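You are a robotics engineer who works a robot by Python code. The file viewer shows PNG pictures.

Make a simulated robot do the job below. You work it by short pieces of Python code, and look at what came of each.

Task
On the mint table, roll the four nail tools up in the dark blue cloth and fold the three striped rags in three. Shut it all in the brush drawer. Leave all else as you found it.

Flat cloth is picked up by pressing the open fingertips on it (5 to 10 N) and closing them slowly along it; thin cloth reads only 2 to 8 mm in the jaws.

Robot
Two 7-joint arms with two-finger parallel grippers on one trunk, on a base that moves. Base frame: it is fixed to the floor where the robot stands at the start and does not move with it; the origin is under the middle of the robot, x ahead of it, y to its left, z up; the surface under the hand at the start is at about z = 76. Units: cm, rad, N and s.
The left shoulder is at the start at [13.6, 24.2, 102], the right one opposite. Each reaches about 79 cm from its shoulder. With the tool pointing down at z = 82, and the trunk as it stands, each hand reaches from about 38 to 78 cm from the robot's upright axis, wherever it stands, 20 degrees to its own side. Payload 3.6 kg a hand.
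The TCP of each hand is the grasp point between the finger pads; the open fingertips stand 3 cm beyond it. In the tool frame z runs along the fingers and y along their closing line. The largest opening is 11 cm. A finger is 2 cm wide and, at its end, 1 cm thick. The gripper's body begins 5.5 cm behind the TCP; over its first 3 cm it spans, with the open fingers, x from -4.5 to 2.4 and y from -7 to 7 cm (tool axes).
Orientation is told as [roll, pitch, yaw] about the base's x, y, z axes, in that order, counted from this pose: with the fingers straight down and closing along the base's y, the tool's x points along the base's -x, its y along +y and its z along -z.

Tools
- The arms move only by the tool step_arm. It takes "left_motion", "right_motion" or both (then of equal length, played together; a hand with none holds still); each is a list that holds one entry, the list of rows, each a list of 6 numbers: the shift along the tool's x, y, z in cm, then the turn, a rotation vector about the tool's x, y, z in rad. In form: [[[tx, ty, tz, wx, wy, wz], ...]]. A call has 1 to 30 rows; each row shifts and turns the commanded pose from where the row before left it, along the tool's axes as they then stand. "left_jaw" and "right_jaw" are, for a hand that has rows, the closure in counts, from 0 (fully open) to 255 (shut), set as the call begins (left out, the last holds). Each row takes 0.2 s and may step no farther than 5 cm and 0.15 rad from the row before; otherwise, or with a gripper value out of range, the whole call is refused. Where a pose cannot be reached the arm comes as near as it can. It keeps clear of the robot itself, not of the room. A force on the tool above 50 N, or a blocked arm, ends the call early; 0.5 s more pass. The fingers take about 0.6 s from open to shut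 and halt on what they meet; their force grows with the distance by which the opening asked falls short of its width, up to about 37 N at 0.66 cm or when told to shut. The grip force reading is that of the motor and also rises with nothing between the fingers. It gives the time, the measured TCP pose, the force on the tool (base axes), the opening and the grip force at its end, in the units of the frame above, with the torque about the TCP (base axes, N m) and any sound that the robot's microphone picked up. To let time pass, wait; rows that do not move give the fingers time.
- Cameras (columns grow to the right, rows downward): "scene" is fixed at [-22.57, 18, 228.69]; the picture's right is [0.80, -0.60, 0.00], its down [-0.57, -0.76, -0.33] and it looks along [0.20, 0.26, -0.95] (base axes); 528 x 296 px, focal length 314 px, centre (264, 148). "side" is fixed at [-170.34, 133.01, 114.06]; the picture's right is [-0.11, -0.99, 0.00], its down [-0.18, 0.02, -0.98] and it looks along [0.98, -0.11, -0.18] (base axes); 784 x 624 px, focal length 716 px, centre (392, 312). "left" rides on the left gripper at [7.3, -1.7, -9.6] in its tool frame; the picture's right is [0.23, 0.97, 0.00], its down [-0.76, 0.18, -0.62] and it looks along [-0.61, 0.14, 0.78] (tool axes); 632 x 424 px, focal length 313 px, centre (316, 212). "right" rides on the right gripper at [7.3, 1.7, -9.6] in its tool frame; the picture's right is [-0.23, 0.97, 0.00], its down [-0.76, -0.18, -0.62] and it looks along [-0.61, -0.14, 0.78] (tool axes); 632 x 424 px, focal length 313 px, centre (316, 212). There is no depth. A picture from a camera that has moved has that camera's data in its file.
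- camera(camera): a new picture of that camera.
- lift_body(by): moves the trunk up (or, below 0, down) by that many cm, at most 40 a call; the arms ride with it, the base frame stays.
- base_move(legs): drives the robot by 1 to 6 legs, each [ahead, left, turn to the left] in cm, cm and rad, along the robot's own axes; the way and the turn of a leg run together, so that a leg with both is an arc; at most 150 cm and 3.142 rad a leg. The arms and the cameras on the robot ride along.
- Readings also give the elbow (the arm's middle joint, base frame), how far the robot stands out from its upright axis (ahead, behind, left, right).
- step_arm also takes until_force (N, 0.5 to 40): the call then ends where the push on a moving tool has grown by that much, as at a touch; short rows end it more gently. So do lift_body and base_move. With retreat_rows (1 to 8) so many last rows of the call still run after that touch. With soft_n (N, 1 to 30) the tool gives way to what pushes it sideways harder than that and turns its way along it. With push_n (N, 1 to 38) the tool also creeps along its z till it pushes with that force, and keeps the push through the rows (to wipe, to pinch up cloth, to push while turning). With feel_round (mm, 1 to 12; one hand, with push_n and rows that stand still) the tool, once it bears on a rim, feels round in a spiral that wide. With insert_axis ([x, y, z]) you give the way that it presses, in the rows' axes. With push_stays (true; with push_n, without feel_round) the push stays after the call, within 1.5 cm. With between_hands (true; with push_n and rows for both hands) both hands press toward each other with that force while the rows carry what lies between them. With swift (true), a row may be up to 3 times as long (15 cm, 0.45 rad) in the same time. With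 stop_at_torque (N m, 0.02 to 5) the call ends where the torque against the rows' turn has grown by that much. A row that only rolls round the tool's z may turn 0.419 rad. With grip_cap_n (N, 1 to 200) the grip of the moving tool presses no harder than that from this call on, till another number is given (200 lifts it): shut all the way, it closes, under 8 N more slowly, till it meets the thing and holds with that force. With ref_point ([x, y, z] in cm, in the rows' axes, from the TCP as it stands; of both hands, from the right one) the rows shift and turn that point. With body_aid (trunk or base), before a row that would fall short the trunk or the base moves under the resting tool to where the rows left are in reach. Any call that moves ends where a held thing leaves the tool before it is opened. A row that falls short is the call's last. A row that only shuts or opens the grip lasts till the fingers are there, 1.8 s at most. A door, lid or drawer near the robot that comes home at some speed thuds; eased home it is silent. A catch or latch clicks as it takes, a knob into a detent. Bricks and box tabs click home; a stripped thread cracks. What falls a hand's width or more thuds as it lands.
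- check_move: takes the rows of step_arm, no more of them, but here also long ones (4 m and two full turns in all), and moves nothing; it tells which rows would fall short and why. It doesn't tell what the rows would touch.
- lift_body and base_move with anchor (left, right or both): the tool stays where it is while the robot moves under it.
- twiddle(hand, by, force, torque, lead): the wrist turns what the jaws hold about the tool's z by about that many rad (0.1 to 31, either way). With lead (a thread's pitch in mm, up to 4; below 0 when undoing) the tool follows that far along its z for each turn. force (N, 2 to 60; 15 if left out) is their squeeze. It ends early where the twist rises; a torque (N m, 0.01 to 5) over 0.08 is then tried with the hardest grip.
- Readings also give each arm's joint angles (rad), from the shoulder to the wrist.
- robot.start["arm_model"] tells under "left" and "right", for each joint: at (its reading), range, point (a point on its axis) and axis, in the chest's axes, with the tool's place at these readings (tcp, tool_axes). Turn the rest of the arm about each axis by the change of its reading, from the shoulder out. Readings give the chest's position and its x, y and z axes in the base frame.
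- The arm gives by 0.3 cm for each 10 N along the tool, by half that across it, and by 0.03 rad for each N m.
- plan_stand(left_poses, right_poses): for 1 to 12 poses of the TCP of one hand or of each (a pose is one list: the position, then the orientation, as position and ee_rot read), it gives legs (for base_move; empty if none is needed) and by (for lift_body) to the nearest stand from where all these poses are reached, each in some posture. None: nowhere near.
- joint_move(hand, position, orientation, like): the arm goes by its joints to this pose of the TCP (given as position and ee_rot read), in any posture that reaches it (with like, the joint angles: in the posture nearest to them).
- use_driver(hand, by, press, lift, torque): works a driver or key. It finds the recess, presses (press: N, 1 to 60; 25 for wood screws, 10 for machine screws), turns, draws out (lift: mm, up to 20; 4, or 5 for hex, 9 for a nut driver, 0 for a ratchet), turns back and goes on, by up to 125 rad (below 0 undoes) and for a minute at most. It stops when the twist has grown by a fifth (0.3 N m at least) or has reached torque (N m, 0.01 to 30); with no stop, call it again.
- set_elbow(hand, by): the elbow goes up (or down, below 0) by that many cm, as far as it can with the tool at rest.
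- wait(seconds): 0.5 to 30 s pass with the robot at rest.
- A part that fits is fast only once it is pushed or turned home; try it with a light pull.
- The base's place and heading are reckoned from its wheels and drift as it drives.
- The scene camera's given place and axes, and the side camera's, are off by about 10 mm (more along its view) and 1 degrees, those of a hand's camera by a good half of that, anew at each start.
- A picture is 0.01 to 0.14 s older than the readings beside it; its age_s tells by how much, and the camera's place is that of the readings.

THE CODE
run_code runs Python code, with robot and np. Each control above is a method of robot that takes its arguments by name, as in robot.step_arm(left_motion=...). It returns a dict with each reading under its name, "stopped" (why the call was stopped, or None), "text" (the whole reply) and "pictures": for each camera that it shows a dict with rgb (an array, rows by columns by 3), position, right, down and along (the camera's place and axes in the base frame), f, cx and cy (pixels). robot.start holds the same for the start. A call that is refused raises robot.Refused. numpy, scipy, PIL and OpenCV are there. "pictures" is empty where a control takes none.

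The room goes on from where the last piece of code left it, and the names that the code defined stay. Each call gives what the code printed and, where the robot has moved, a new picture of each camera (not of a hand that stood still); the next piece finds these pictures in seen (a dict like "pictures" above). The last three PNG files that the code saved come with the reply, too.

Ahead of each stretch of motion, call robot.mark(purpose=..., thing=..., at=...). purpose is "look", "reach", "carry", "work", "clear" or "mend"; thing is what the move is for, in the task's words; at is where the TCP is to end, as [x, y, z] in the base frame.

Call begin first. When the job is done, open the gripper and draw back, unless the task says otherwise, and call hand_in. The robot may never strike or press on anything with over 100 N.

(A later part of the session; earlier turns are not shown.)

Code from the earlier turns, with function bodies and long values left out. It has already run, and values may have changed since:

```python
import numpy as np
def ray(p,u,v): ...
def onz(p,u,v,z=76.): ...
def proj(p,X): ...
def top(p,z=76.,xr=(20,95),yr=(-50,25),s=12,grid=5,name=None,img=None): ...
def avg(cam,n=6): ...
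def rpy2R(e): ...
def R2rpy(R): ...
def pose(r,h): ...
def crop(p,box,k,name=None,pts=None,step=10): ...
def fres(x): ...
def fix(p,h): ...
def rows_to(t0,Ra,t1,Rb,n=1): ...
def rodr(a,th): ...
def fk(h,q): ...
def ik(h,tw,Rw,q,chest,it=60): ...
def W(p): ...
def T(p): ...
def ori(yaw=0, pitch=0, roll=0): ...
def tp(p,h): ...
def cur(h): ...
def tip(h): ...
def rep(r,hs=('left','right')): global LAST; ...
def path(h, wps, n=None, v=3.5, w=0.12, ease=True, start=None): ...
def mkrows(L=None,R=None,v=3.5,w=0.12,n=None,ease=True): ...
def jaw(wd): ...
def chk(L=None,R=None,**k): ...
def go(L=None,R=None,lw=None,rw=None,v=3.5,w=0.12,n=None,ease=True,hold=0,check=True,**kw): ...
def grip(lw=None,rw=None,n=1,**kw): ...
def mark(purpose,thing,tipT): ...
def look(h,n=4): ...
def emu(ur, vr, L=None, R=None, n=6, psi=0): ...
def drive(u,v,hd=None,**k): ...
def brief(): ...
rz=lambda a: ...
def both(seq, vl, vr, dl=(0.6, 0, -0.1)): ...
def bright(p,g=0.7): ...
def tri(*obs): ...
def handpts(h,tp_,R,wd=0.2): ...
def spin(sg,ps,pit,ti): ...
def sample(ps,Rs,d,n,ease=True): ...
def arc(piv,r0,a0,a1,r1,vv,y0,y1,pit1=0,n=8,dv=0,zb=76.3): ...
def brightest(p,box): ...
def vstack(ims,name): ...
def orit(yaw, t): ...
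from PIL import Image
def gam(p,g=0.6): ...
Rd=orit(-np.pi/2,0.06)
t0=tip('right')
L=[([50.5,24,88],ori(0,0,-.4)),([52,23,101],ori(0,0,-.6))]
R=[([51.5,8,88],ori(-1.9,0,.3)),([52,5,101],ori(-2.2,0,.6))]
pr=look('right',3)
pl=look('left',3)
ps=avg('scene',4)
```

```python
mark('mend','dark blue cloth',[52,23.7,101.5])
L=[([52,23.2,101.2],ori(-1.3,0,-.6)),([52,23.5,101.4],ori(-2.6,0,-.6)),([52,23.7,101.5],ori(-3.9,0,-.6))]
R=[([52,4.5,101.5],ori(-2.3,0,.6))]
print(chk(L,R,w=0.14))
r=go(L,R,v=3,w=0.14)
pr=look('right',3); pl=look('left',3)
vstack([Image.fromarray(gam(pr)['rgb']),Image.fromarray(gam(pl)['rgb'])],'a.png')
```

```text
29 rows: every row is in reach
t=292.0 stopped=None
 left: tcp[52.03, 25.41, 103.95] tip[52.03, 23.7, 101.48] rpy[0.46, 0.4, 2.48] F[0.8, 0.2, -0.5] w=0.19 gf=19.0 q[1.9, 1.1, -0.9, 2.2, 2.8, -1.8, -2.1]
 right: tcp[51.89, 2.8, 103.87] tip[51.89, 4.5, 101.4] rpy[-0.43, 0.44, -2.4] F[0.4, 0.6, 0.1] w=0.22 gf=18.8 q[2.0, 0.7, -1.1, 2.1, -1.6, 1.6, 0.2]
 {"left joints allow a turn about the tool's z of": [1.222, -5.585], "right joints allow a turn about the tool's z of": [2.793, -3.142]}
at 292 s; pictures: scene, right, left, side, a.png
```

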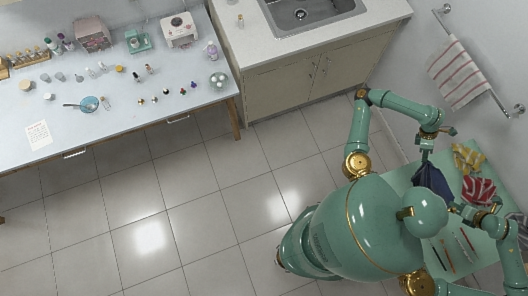

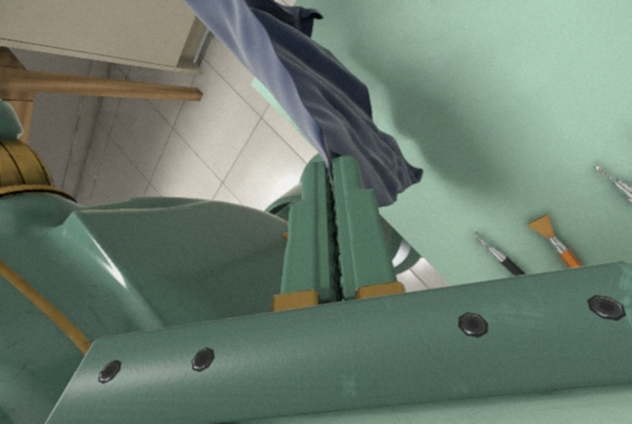

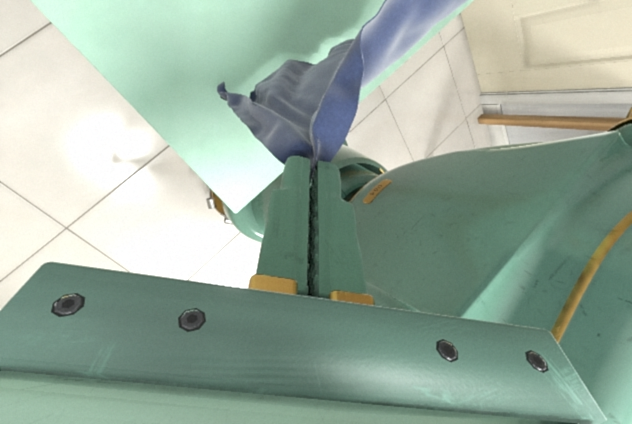

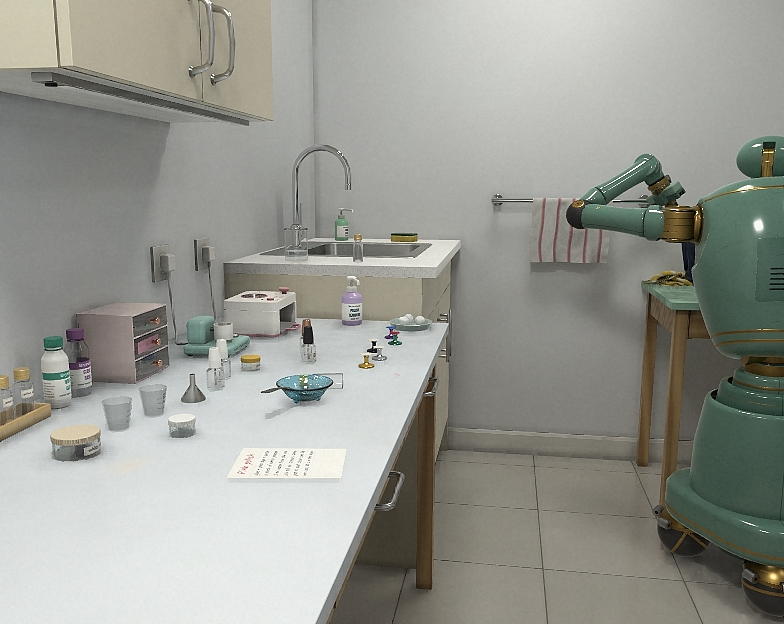

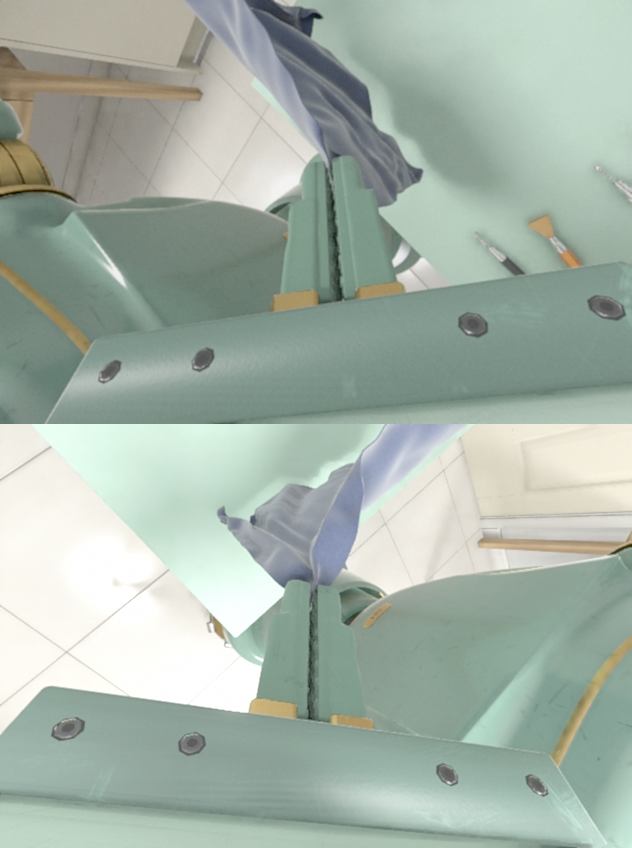

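```python
mark('mend','dark blue cloth',[48,2,101.5])
L=[([48,23.9,101.6],ori(-3.75,0,-.6))]
R=[([48,2.1,101.6],ori(-2.3,0,.6))]
print(chk(L,R))
r=go(L,R,v=1.2,until_force=3)
pr=look('right',3); pl=look('left',3)
vstack([Image.fromarray(gam(pr)['rgb']),Image.fromarray(gam(pl)['rgb'])],'a.png')
L2=[([52,23.9,97],ori(-3.75,0,-.55)),([61,23.9,88],ori(-3.75,-.1,-.3)),([68,23.9,80.5],ori(-3.8,-.2,-.1)),([70,23.9,77.2],ori(-3.85,-.25,0))]
R2=[([52,2.1,97],ori(-2.3,0,.55)),([61,2.1,88],ori(-2.3,-.1,.3)),([68,2.1,80.5],ori(-2.35,-.2,.1)),([70,2.1,77.2],ori(-2.35,-.25,0))]
print(chk(L2,R2,v=2.5))
```

```text
2 rows: every row is in reach
t=294.2 stopped=stopped in row 4 (left hand): the force on the tool changed by as much as was asked; the commanded pose now lies on the row's line, as far along as the tool got
 left: tcp[49.49, 25.55, 104.01] tip[49.48, 23.84, 101.54] rpy[0.5, 0.36, 2.57] F[0.9, -1.6, 0.0] w=0.19 gf=19.0 q[1.9, 1.1, -0.9, 2.2, 2.8, -1.8, -1.9]
 right: tcp[49.31, 1.26, 104.0] tip[49.31, 2.96, 101.53] rpy[-0.43, 0.44, -2.4] F[0.5, 2.1, 0.3] w=0.22 gf=18.5 q[2.0, 0.7, -1.1, 2.2, -1.6, 1.6, 0.3]
 {"left joints allow a turn about the tool's z of": [1.396, -5.411], "right joints allow a turn about the tool's z of": [2.793, -3.142], 'stopped in row 4 (left hand)': "the force on the tool changed by as much as was asked; the commanded pose now lies on the row's line, as far along as the tool got"}
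14 rows: every row is in reach
at 297 s; pictures: scene, right, left, side, a.png
```

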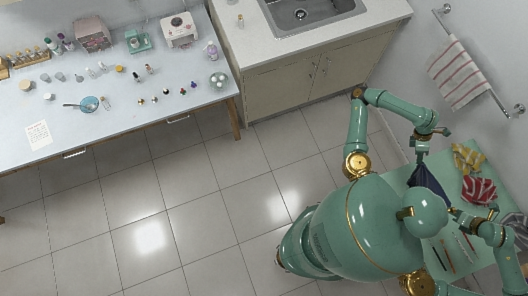

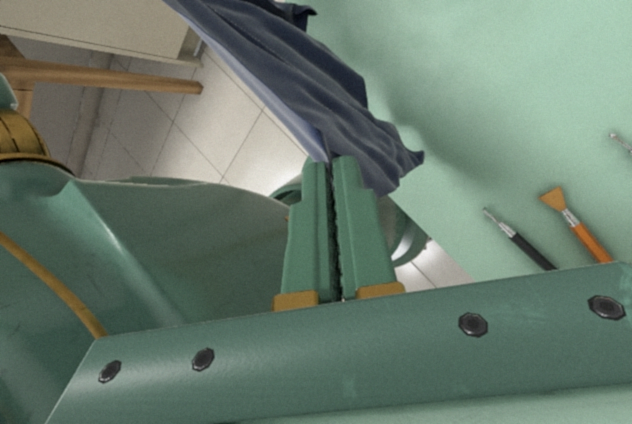

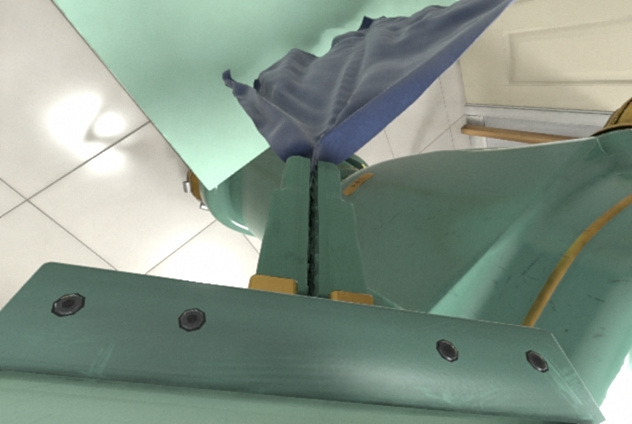

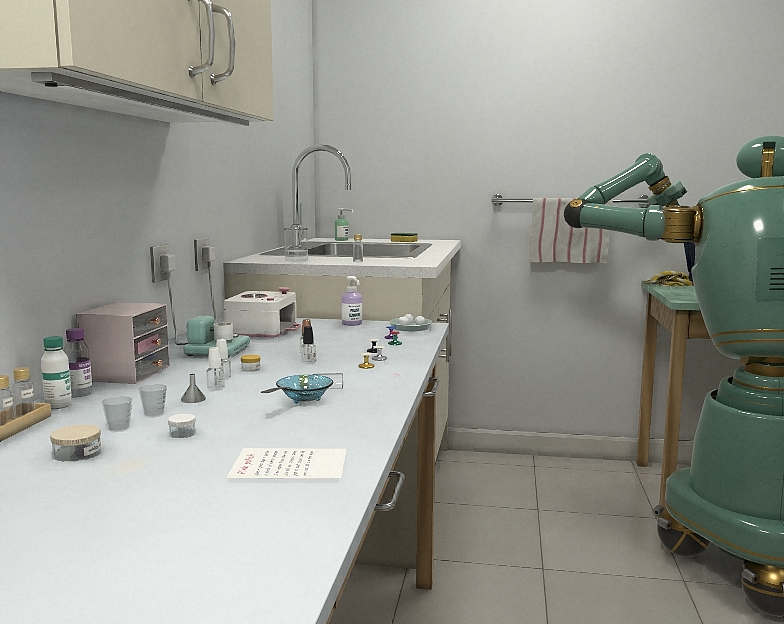

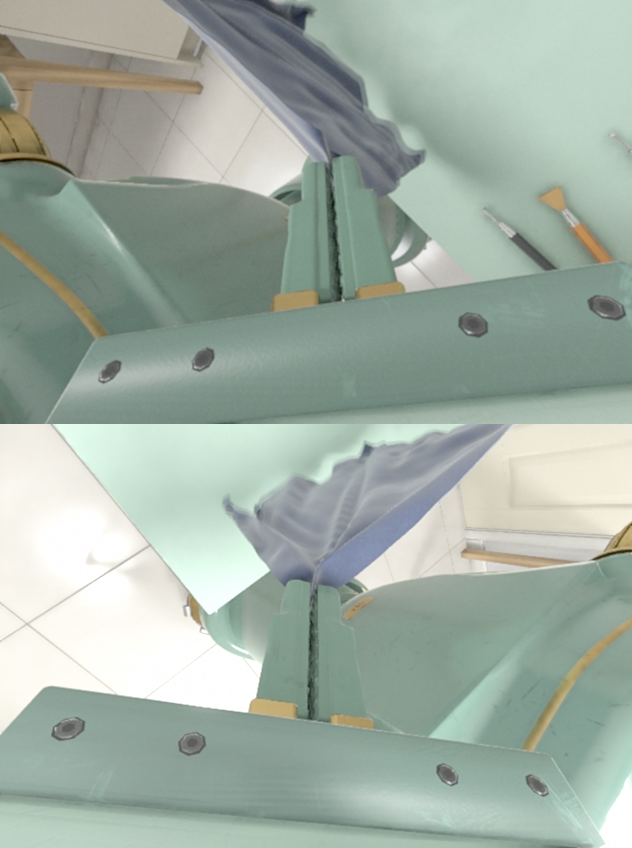

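```python
mark('mend','dark blue cloth',[68,2.9,77])
vl,vr=23.4,2.9
path=[(45.3,100.8,0,.6),(46,98.5,0,.58),(50,95,0,.5),(58,87.5,-.05,.3),(65,81,-.12,.1),(68,77.0,-.18,0)]
L2=[([u,vl,z],ori(-3.8,p,-ro)) for u,z,p,ro in path]
R2=[([u,vr,z],ori(-2.33,p,ro)) for u,z,p,ro in path]
print(chk(L2,R2,v=2.2))
r=go(L2,R2,v=2.2)
pr=look('right',3); pl=look('left',3)
vstack([Image.fromarray(gam(pr)['rgb']),Image.fromarray(gam(pl)['rgb'])],'a.png')
```

```text
Traceback (most recent call last):
  File "code85", line 6, in <module>
    print(chk(L2,R2,v=2.2))
          ~~~^^^^^^^^^^^^^
  File "code6", line 56, in chk
    rows=mkrows(L,R,**k); n=len(list(rows.values())[0])
  File "code6", line 45, in mkrows
    pp={h:path(h,x,v=v,w=w) for h,x in(('left',L),('right',R)) if x}
          ~~~~^^^^^^^^^^^^^
TypeError: 'list' object is not callable
at 297 s; pictures: none, as the robot has not moved
```

```python
import linecache
src=linecache.getlines('code6')
print(''.join(src[:60]))
```

```text
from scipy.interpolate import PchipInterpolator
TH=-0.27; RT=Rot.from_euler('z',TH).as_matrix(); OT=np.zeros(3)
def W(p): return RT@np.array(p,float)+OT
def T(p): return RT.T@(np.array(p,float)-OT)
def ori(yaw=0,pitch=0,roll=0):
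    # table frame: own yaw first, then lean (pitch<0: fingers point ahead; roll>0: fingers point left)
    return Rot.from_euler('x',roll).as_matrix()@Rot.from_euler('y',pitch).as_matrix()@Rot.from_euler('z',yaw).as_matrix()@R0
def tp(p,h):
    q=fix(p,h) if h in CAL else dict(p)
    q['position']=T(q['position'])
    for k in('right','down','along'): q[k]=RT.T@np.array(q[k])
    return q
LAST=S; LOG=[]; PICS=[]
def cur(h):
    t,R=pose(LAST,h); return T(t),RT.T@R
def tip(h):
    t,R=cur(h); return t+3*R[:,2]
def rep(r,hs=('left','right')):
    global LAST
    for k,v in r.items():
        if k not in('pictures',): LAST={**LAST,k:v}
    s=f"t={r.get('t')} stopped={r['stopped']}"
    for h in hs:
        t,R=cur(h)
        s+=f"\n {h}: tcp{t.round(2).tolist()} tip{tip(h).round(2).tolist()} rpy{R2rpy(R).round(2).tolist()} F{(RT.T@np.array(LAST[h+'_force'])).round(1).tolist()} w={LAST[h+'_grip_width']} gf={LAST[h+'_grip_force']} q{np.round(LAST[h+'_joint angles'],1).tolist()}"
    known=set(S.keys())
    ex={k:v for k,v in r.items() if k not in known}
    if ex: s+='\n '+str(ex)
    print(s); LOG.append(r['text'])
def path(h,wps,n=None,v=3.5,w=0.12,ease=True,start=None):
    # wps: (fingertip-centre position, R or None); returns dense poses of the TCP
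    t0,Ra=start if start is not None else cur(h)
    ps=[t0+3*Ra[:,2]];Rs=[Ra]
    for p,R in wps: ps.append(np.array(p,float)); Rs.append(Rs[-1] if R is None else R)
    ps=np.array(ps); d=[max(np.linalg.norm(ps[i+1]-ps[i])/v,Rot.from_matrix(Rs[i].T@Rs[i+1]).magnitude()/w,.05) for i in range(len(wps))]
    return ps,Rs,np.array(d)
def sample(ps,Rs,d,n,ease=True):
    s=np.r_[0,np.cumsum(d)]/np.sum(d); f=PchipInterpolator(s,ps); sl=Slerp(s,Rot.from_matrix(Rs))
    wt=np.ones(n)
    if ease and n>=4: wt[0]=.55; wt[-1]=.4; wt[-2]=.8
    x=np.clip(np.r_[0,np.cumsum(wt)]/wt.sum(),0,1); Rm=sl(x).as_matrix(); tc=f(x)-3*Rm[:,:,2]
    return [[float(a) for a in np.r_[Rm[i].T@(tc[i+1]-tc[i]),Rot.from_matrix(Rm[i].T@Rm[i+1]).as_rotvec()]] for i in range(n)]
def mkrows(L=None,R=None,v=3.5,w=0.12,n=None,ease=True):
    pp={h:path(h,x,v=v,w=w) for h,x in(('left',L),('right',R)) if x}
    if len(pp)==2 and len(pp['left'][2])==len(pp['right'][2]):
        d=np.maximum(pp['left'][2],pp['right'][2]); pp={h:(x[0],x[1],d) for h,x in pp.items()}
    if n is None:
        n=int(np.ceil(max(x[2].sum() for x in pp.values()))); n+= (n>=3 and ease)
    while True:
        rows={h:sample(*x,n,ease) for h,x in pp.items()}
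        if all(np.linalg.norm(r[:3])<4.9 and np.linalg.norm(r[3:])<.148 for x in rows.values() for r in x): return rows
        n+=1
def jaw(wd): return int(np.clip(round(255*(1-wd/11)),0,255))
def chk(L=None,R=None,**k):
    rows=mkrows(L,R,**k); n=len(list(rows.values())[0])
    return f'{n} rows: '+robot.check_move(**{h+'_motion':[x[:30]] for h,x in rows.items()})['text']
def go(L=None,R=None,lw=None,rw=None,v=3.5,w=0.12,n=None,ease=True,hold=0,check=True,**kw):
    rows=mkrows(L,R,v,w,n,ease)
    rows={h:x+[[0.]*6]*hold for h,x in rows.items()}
at 297 s; pictures: none, as the robot has not moved
```

```python
exec(''.join(src[29:36]))
mark('mend','dark blue cloth',[68,2.9,77])
vl,vr=23.4,2.9
wp=[(45.3,100.8,0,.6),(46,98.5,0,.58),(50,95,0,.5),(58,87.5,-.05,.3),(65,81,-.12,.1),(68,77.0,-.18,0)]
L2=[([u,vl,z],ori(-3.8,p,-ro)) for u,z,p,ro in wp]
R2=[([u,vr,z],ori(-2.33,p,ro)) for u,z,p,ro in wp]
print(chk(L2,R2,v=2.2))
r=go(L2,R2,v=2.2)
pr=look('right',3); pl=look('left',3)
vstack([Image.fromarray(gam(pr)['rgb']),Image.fromarray(gam(pl)['rgb'])],'a.png')
```

```text
Traceback (most recent call last):
  File "code87", line 1, in <module>
    exec(''.join(src[29:36]))
    ~~~~^^^^^^^^^^^^^^^^^^^^^
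  File "<string>", line 1
    print(s); LOG.append(r['text'])
IndentationError: unexpected indent
at 297 s; pictures: none, as the robot has not moved
```

```python
i0=[i for i,l in enumerate(src) if l.startswith('def path')][0]; i1=[i for i,l in enumerate(src) if l.startswith('def sample')][0]
exec(''.join(src[i0:i1]))
mark('mend','dark blue cloth',[68,2.9,77])
vl,vr=23.4,2.9
wp=[(45.3,100.8,0,.6),(46,98.5,0,.58),(50,95,0,.5),(58,87.5,-.05,.3),(65,81,-.12,.1),(68,77.0,-.18,0)]
L2=[([u,vl,z],ori(-3.8,p,-ro)) for u,z,p,ro in wp]
R2=[([u,vr,z],ori(-2.33,p,ro)) for u,z,p,ro in wp]
print(chk(L2,R2,v=2.2))
r=go(L2,R2,v=2.2)
pr=look('right',3); pl=look('left',3)
vstack([Image.fromarray(gam(pr)['rgb']),Image.fromarray(gam(pl)['rgb'])],'a.png')
```

```text
19 rows: every row is in reach
t=300.8 stopped=None
 left: tcp[67.55, 23.56, 80.0] tip[68.09, 23.56, 77.05] rpy[-0.11, 0.14, 2.48] F[0.3, -2.6, 0.3] w=0.19 gf=19.3 q[1.6, 0.7, -1.3, 1.8, 1.9, -2.0, -2.0]
 right: tcp[67.52, 2.76, 80.0] tip[68.05, 2.76, 77.05] rpy[0.13, 0.12, -2.32] F[0.2, 2.1, 0.5] w=0.22 gf=18.6 q[1.9, 0.3, -1.7, 1.6, -2.2, 1.6, 0.0]
 {"left joints allow a turn about the tool's z of": [1.047, -5.236], "right joints allow a turn about the tool's z of": [3.316, -3.142]}
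at 301 s; pictures: scene, right, left, side, a.png
```

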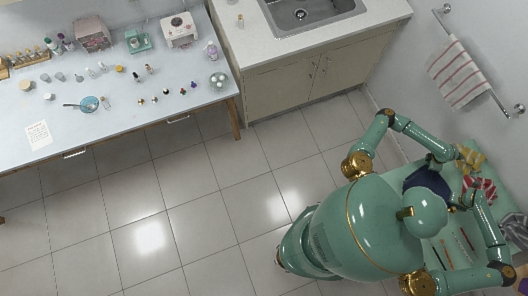

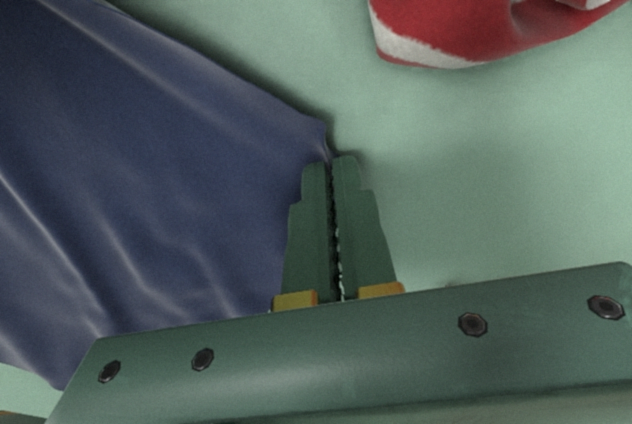

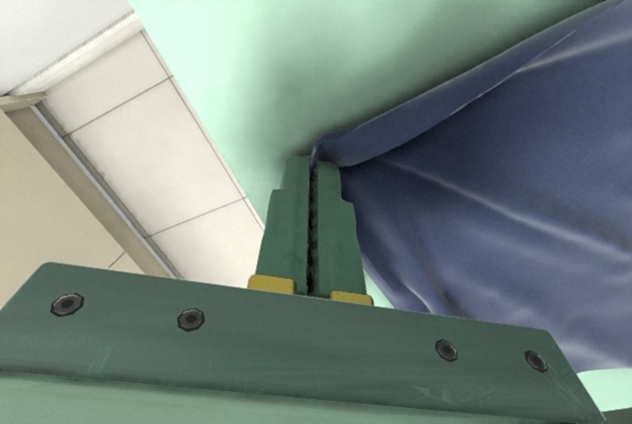

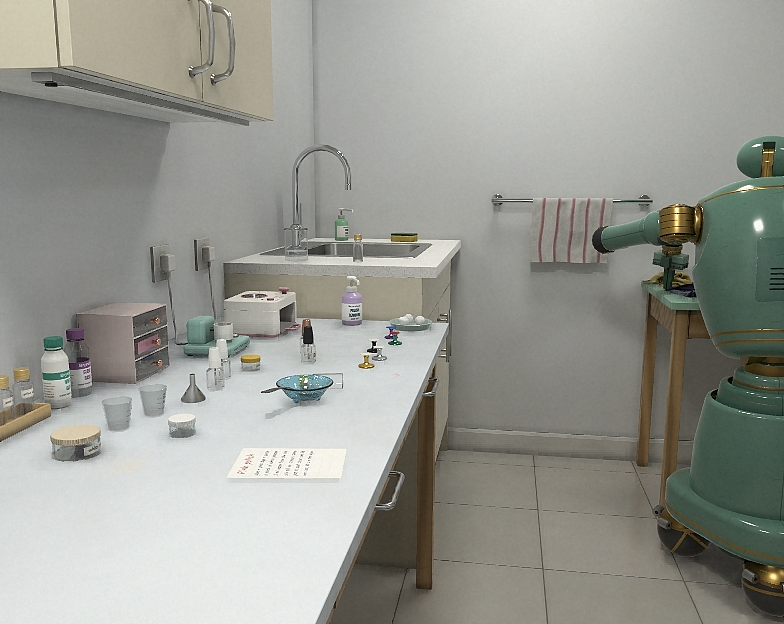

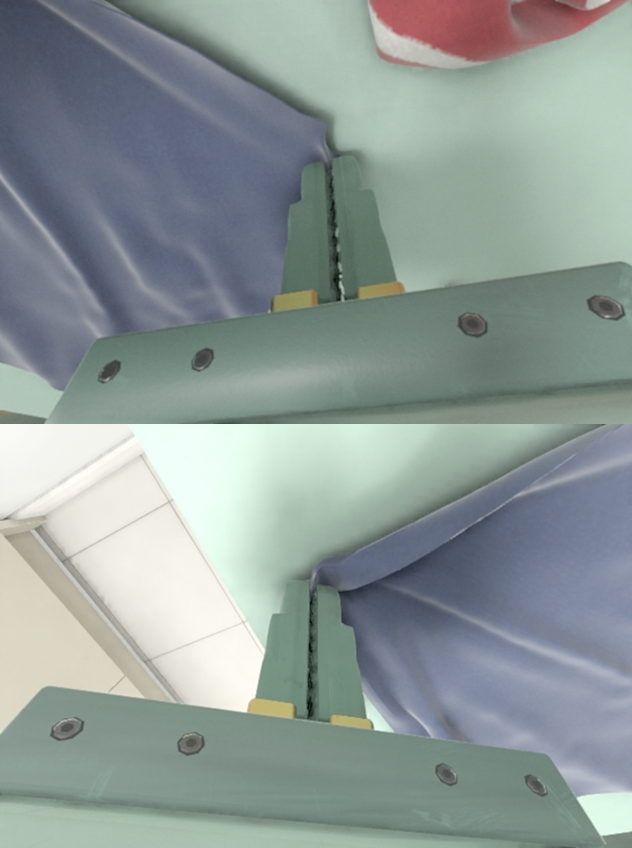

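```python
mark('clear','dark blue cloth',[69,2,79])
r=go([([68.6,24.1,77.1],None)],[([68.6,2.2,77.1],None)],lw=2.5,rw=2.5,n=2,ease=False,hold=1)
mark('reach','black nail tool',[48.7,-14,82])
Rt=orit(-np.pi/2,0.0)
L=[([68.6,24.3,81],ori(-3.6,-.18,0)),([65,25,88],ori(-2.4,-.1,-.2)),([62,24,91],ori(-np.pi/2,0,-.3))]
R=[([68,1.5,81],ori(-2.3,-.15,0)),([58,-8,84],ori(-1.9,0,0)),([48.7,-14,82],Rt)]
print(chk(L,R))
r=go(L,R,lw=3,rw=2.6,w=0.14)
pr=look('right',3); pl=look('left',3)
top(gam(pl),76.4,(40,76),(-6,30),s=24,grid=2,name='t.png')
top(gam(pr),76.9,(42,70),(-27,0),s=24,grid=2,name='t2.png')
```

```text
t=301.6 stopped=None
 left: tcp[68.02, 24.18, 80.05] tip[68.56, 24.19, 77.1] rpy[-0.12, 0.14, 2.48] F[0.1, -0.2, -0.1] w=2.51 gf=0.0 q[1.6, 0.7, -1.3, 1.8, 1.9, -2.0, -2.0]
 right: tcp[68.1, 2.19, 80.05] tip[68.66, 2.19, 77.1] rpy[0.14, 0.13, -2.32] F[0.0, 0.3, 0.1] w=2.51 gf=0.0 q[1.9, 0.3, -1.7, 1.6, -2.2, 1.6, 0.0]
 {"left joints allow a turn about the tool's z of": [1.047, -5.236], "right joints allow a turn about the tool's z of": [3.316, -3.142]}
21 rows: every row is in reach
t=305.7 stopped=None
 left: tcp[61.99, 24.87, 93.89] tip[62.01, 23.97, 91.03] rpy[0.0, -0.3, -1.56] F[0.4, 0.0, 0.0] w=3.01 gf=0.1 q[2.1, 0.9, -1.6, 1.9, 2.5, -1.7, 0.0]
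 right: tcp[48.63, -13.9, 85.15] tip[48.62, -13.89, 82.15] rpy[-0.0, 0.01, -1.57] F[0.2, 0.1, 0.0] w=2.51 gf=0.0 q[2.2, 1.0, -1.8, 2.5, -2.0, 1.8, -0.7]
 {"left joints allow a turn about the tool's z of": [3.84, -3.665], "right joints allow a turn about the tool's z of": [4.363, -2.269]}
at 306 s; pictures: scene, right, left, side, t.png, t2.png
```

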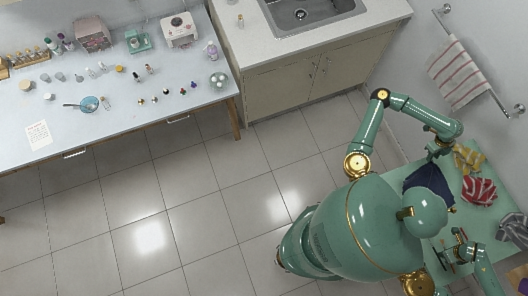

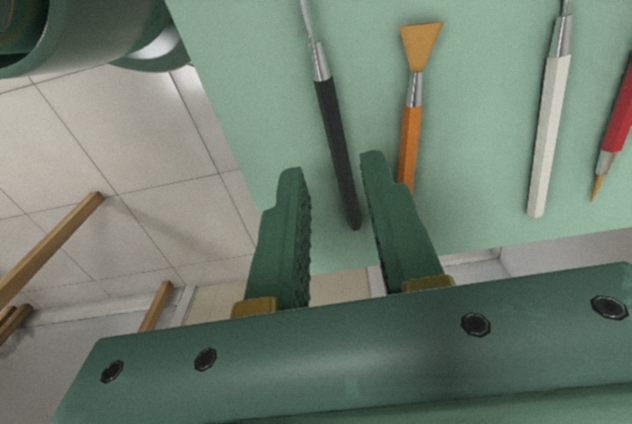

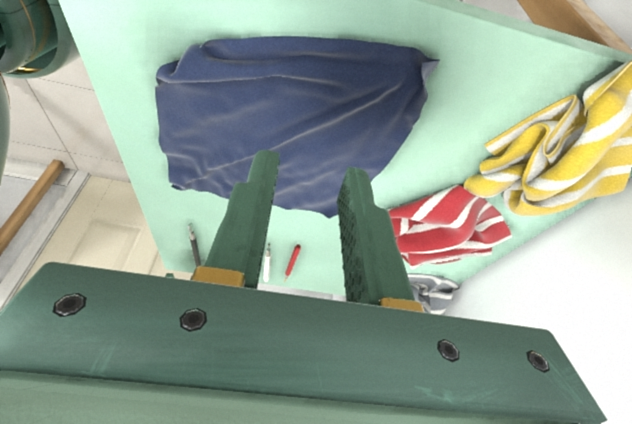

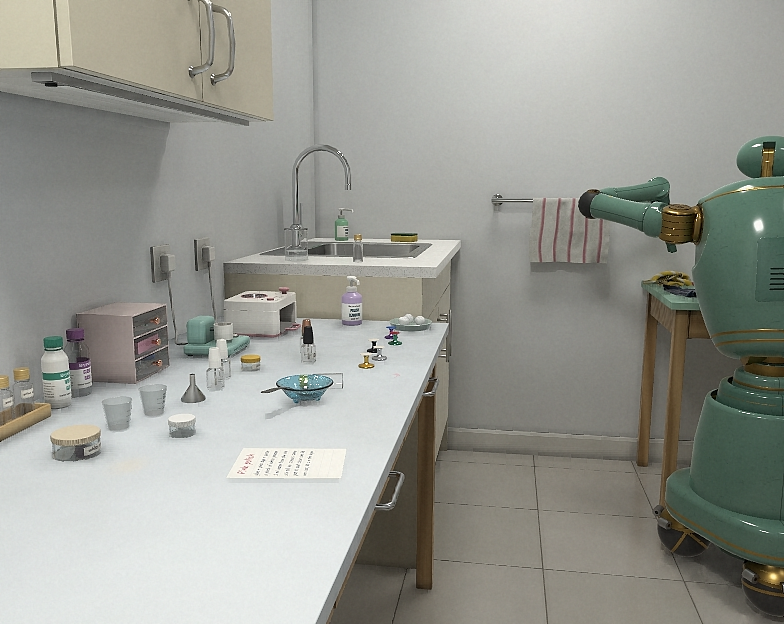

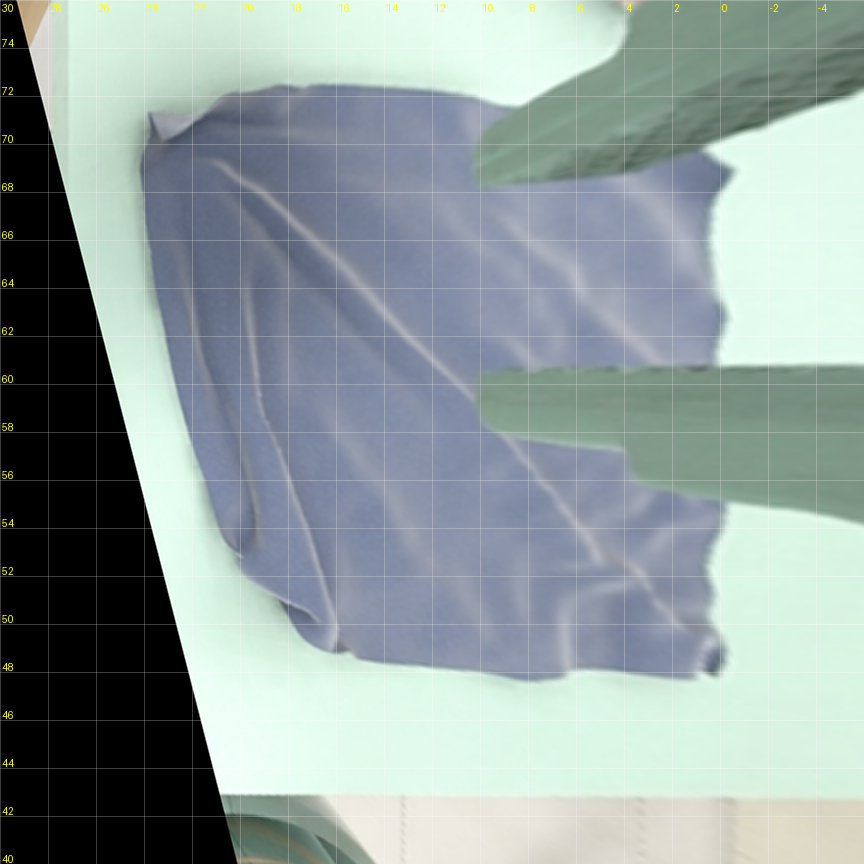

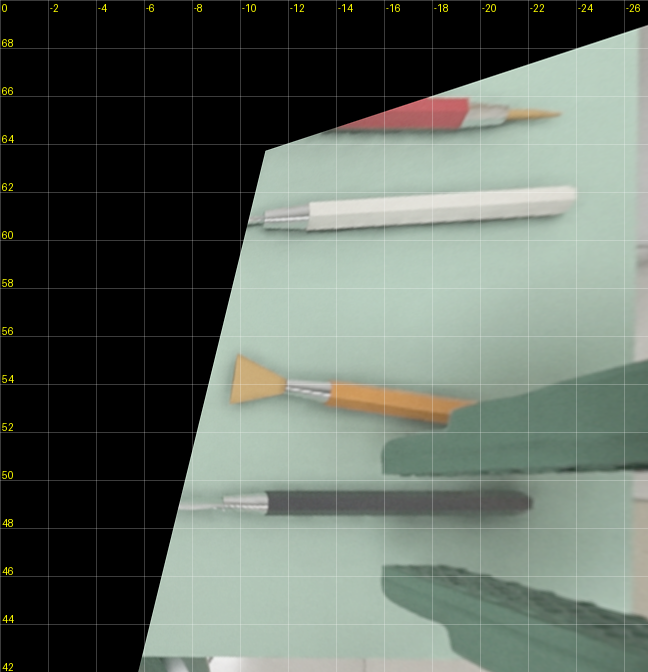

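```python
pl=look('left',6)
crop(gam(pl,0.55),(140,20,460,130),4,'a.png')
crop(gam(pl,0.55),(145,30,235,110),10,'b.png',step=5)
```

```text
at 306 s; pictures: a.png, b.png
```

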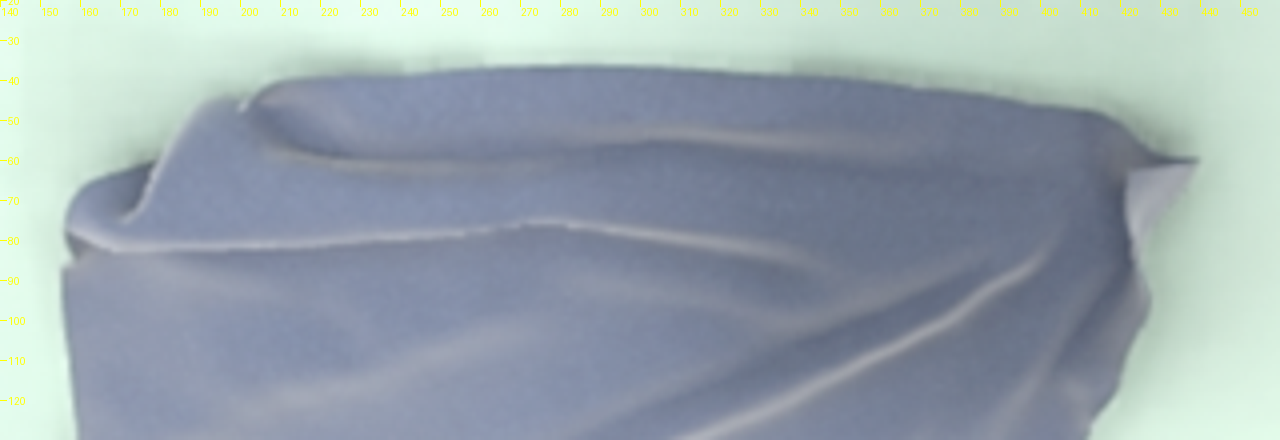

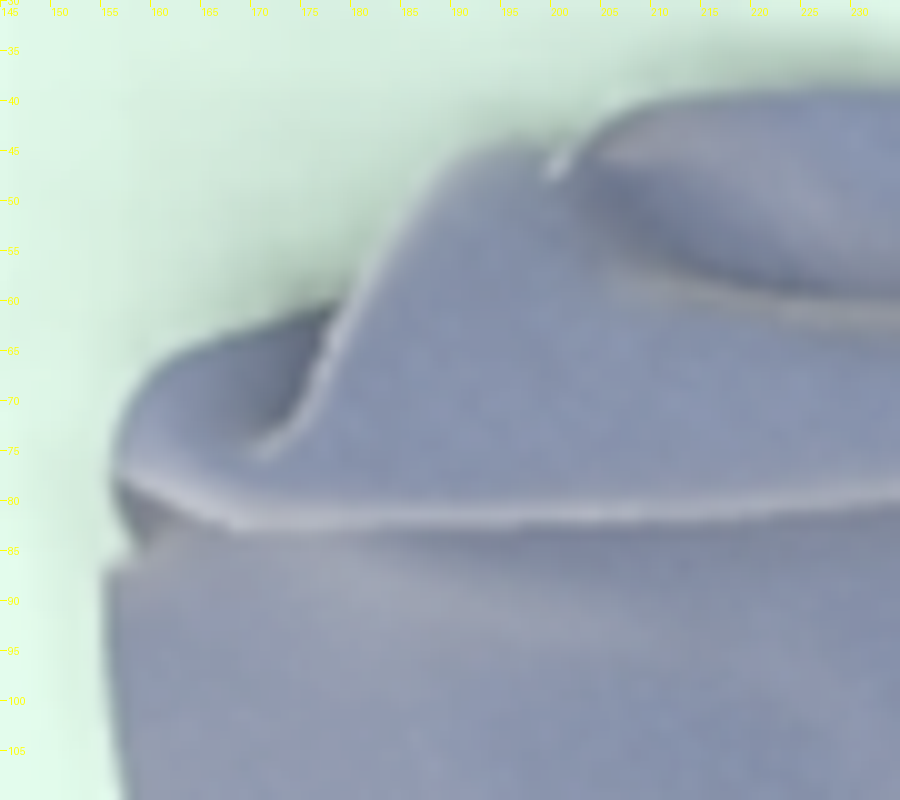

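```python
mark('mend','dark blue cloth',[68.3,2.2,80.5])
RL=ori(-0.785,-.15,0); RR=ori(-2.356,-.15,0)
L=[([66,23,85],ori(-1.1,-.1,-.1)),([68.5,22.3,80.5],RL)]
R=[([60,-4,84],ori(-2.0,-.1,0)),([68.3,2.2,80.5],RR)]
r=go(L,R,lw=3,rw=3,w=0.14)
pr=look('right',4); pl=look('left',4)
a=top(gam(pl),76.4,(62,76),(16,28),s=40,grid=1); b=top(gam(pr),76.4,(62,76),(-3,9),s=40,grid=1)
def hstack(ims,name):
    im=Image.new('RGB',(sum(i.width for i in ims),max(i.height for i in ims)));x=0
    for i in ims: im.paste(i,(x,0)); x+=i.width
    im.save(name)
hstack([a,b],'t.png')
```

```text
t=308.0 stopped=None
 left: tcp[68.03, 22.2, 83.43] tip[68.46, 22.2, 80.46] rpy[0.1, -0.1, -0.8] F[0.6, 0.3, 0.2] w=3.01 gf=0.1 q[2.1, 0.6, -1.9, 1.8, 2.1, -1.6, 0.8]
 right: tcp[67.9, 2.17, 83.35] tip[68.33, 2.15, 80.38] rpy[0.11, 0.1, -2.36] F[0.3, 0.2, 0.7] w=3.01 gf=0.1 q[2.0, 0.3, -1.7, 1.6, -2.1, 1.7, -0.0]
 {"left joints allow a turn about the tool's z of": [4.363, -2.443], "right joints allow a turn about the tool's z of": [3.316, -2.967]}
at 308 s; pictures: scene, right, left, side, t.png
```

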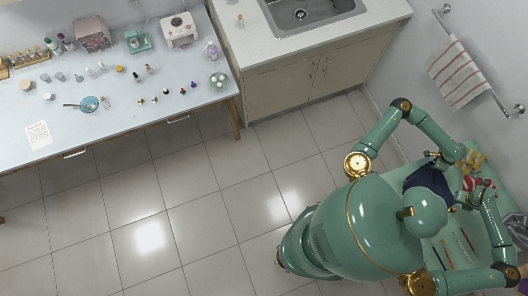

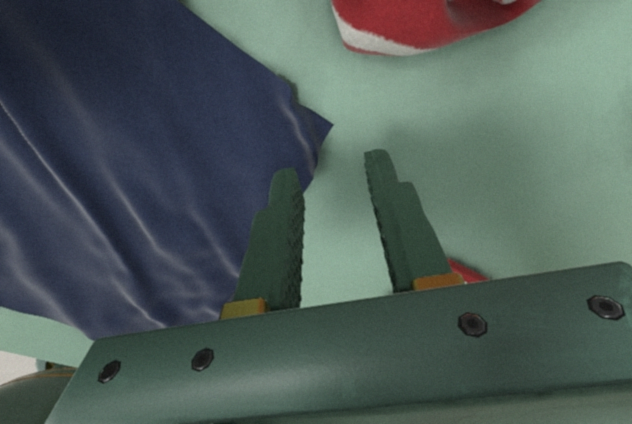

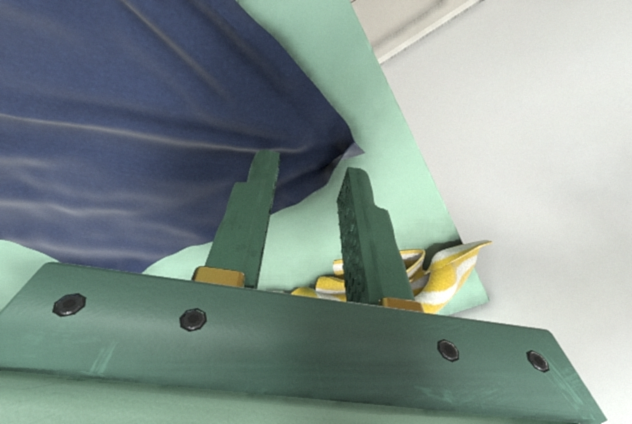

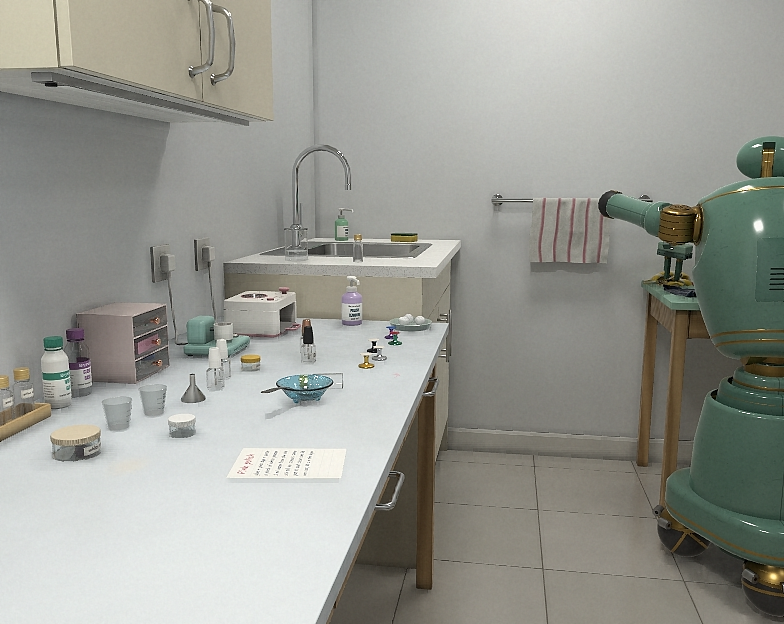

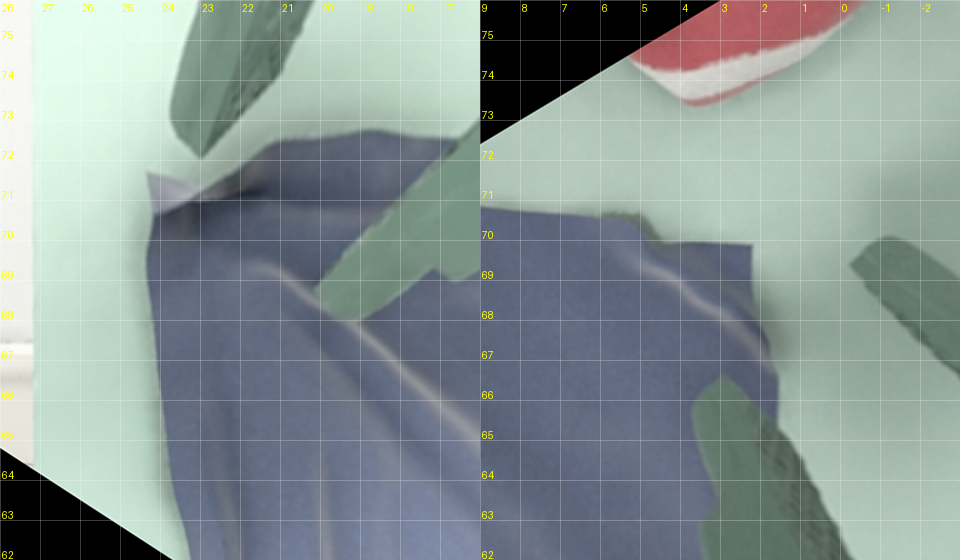

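```python
pl=look('left',8)
crop(gam(pl,0.45),(260,70,390,220),7,'a.png')
```

```text
at 308 s; pictures: a.png
```

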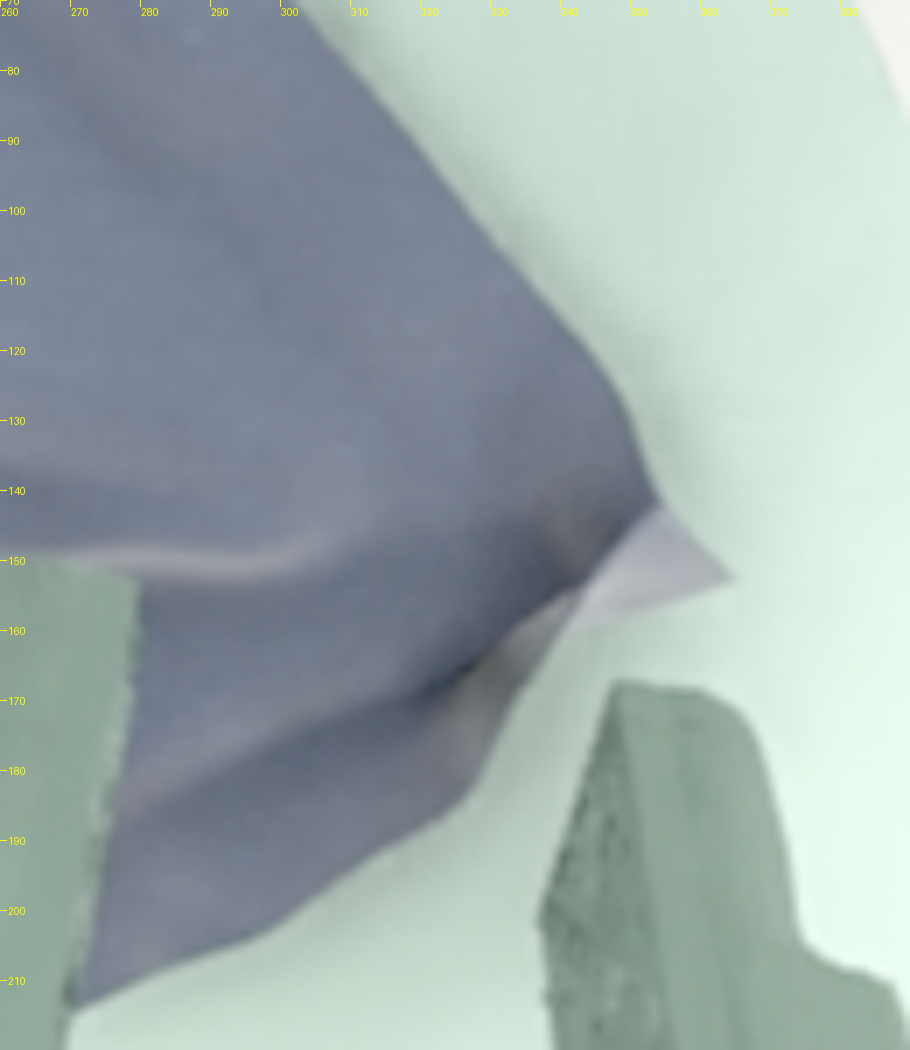

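```python
mark('mend','dark blue cloth',[49.8,4.0,80.5])
RL=ori(-2.356,-.15,-.1); RR=ori(-3.927,0,0)
L=[([68.5,17,83],ori(-1.5,-.15,-.1)),([68.6,3.8,80.5],RL)]
R=[([59,2,83],ori(-3.15,-.05,0)),([49.8,4.0,80.5],RR)]
print(chk(L,R,w=.14))
r=go(L,R,lw=2.4,rw=2.4,w=0.14)
pr=look('right',4); pl=look('left',4)
a=top(gam(pl),76.4,(62,76),(-3,9),s=40,grid=1); b=top(gam(pr),76.4,(43,57),(-3,9),s=40,grid=1)
hstack([a,b],'t.png')
```

```text
13 rows: every row is in reach
t=311.0 stopped=None
 left: tcp[68.09, 4.06, 83.47] tip[68.54, 3.76, 80.52] rpy[0.18, 0.03, -2.35] F[0.6, 0.2, 0.4] w=2.51 gf=0.0 q[1.9, 0.1, -1.6, 1.4, 2.0, -1.7, -0.5]
 right: tcp[49.74, 3.95, 83.34] tip[49.77, 3.95, 80.34] rpy[-0.01, 0.01, 2.36] F[0.1, 0.2, 0.1] w=2.51 gf=0.1 q[1.8, 0.3, -1.5, 2.2, -2.3, 2.1, 1.9]
 {"left joints allow a turn about the tool's z of": [2.618, -4.189], "right joints allow a turn about the tool's z of": [1.396, -5.061]}
at 311 s; pictures: scene, right, left, side, t.png
```

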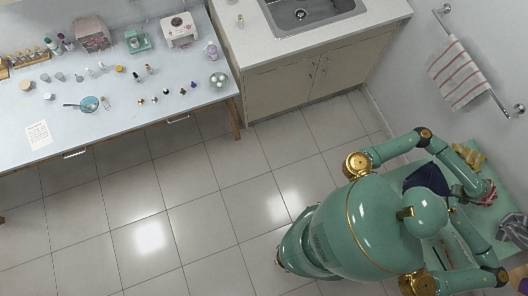

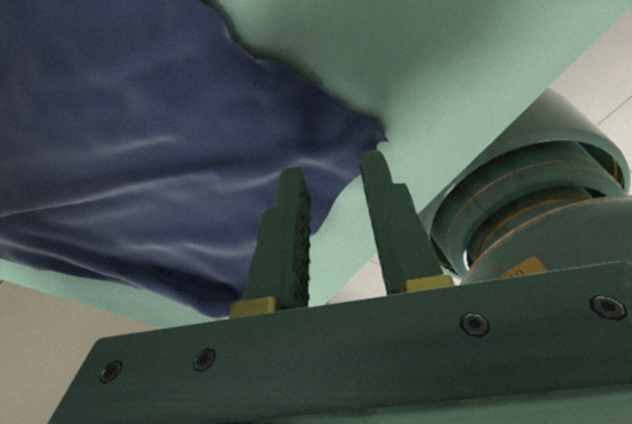

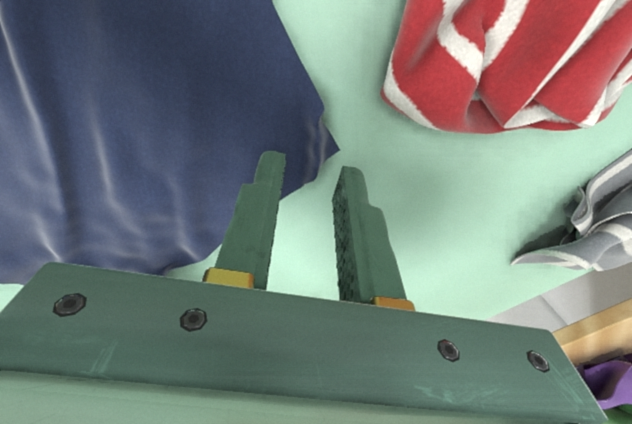

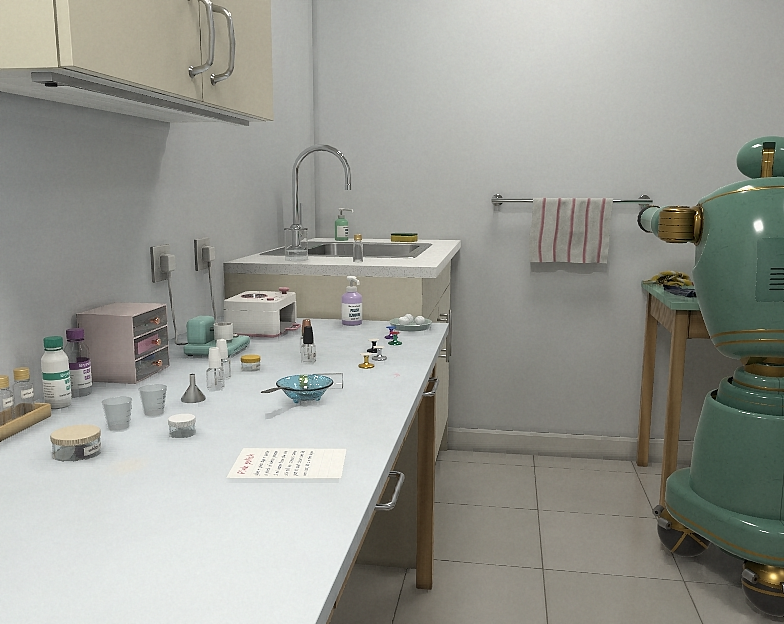

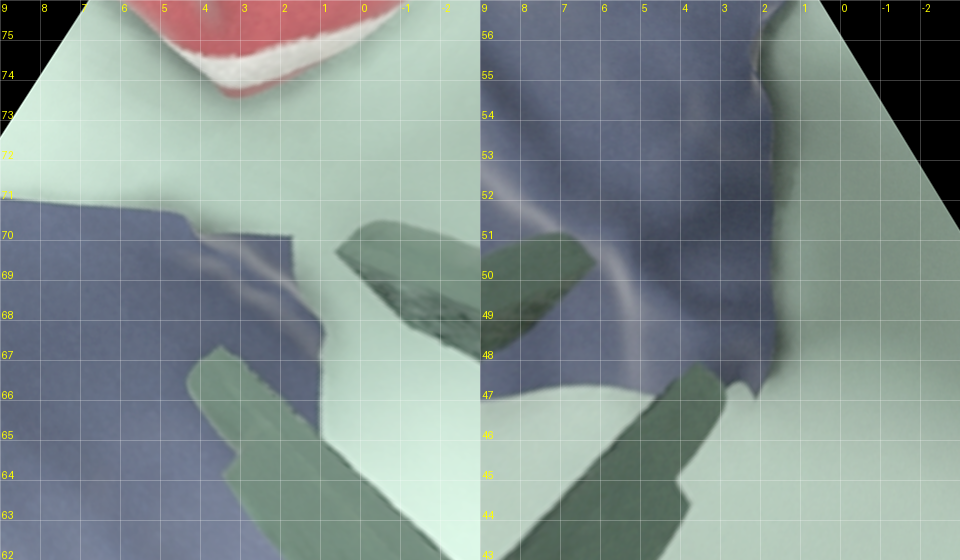

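```python
def pinch(L=None,R=None,op=2.4,inw=0.6,z=76.65,push=7,cap=18,pre=True,n=6):
    # L/R: ((u,v), orientation, inward unit direction)
    d={'left':L,'right':R}; d={h:x for h,x in d.items() if x}
    ws=lambda val:{('lw' if h=='left' else 'rw'):val for h in d}
    P=lambda f:{('L' if h=='left' else 'R'):f(h,x) for h,x in d.items()}
    go(**P(lambda h,x:([([*x[0],z+1.3],x[1])] if pre else [])+[([*x[0],z],x[1])]),**ws(op),v=2)
    grip(**ws(op),n=3,push_n=push)
    return go(**P(lambda h,x:[(tip(h)+inw*np.r_[np.array(x[2])/np.linalg.norm(x[2]),0],None)]),n=n,ease=False,hold=3,**ws(0),push_n=push,grip_cap_n=cap,check=False)
mark('mend','dark blue cloth',[48.9,3.7,76.4])
RL=ori(-2.356,-.1,0)
r=pinch(((68.3,3.4),RL,(-1,1)),((48.9,3.7),RR,(1,1)))
```

```text
t=312.3 stopped=None
 left: tcp[68.04, 3.46, 79.66] tip[68.35, 3.45, 76.68] rpy[0.08, 0.07, -2.35] F[-0.1, -0.5, -0.3] w=2.39 gf=0.0 q[1.9, 0.0, -1.6, 1.3, 2.0, -1.8, -0.5]
 right: tcp[48.87, 3.62, 79.7] tip[48.86, 3.62, 76.7] rpy[-0.0, -0.0, 2.36] F[0.1, -0.2, 0.1] w=2.42 gf=0.1 q[1.7, 0.4, -1.5, 2.2, -2.4, 2.0, 1.9]
 {"left joints allow a turn about the tool's z of": [2.618, -4.014], "right joints allow a turn about the tool's z of": [1.396, -5.236]}
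t=313.3 stopped=None
 left: tcp[68.04, 3.48, 79.48] tip[68.35, 3.48, 76.5] rpy[0.07, 0.07, -2.35] F[0.6, 0.3, 8.0] w=2.39 gf=0.0 q[1.9, 0.0, -1.6, 1.3, 2.0, -1.8, -0.5]
 right: tcp[48.84, 3.67, 79.37] tip[48.84, 3.68, 76.37] rpy[-0.0, -0.0, 2.36] F[0.1, -1.0, 9.7] w=2.42 gf=0.1 q[1.7, 0.4, -1.5, 2.2, -2.4, 2.0, 1.9]
 {'left_mean force': [-0.12, 0.1, 5.08], 'right_mean force': [0.0, -0.04, 3.78], "left joints allow a turn about the tool's z of": [2.618, -4.014], "right joints allow a turn about the tool's z of": [1.396, -5.236]}
t=315.3 stopped=None
 left: tcp[67.66, 3.85, 79.4] tip[67.97, 3.83, 76.42] rpy[0.08, 0.07, -2.35] F[1.3, -1.4, 7.5] w=0.19 gf=19.0 q[1.9, 0.1, -1.6, 1.3, 2.0, -1.8, -0.5]
 right: tcp[49.2, 3.99, 79.37] tip[49.19, 3.99, 76.37] rpy[0.0, -0.0, 2.36] F[-0.8, -1.5, 6.9] w=0.15 gf=22.8 q[1.7, 0.4, -1.5, 2.2, -2.4, 2.0, 1.9]
 {'left_mean force': [0.85, -1.61, 7.27], 'right_mean force': [-1.06, -1.22, 7.11], "left joints allow a turn about the tool's z of": [2.618, -4.014], "right joints allow a turn about the tool's z of": [1.396, -5.236]}
at 315 s; pictures: scene, right, left, side
```

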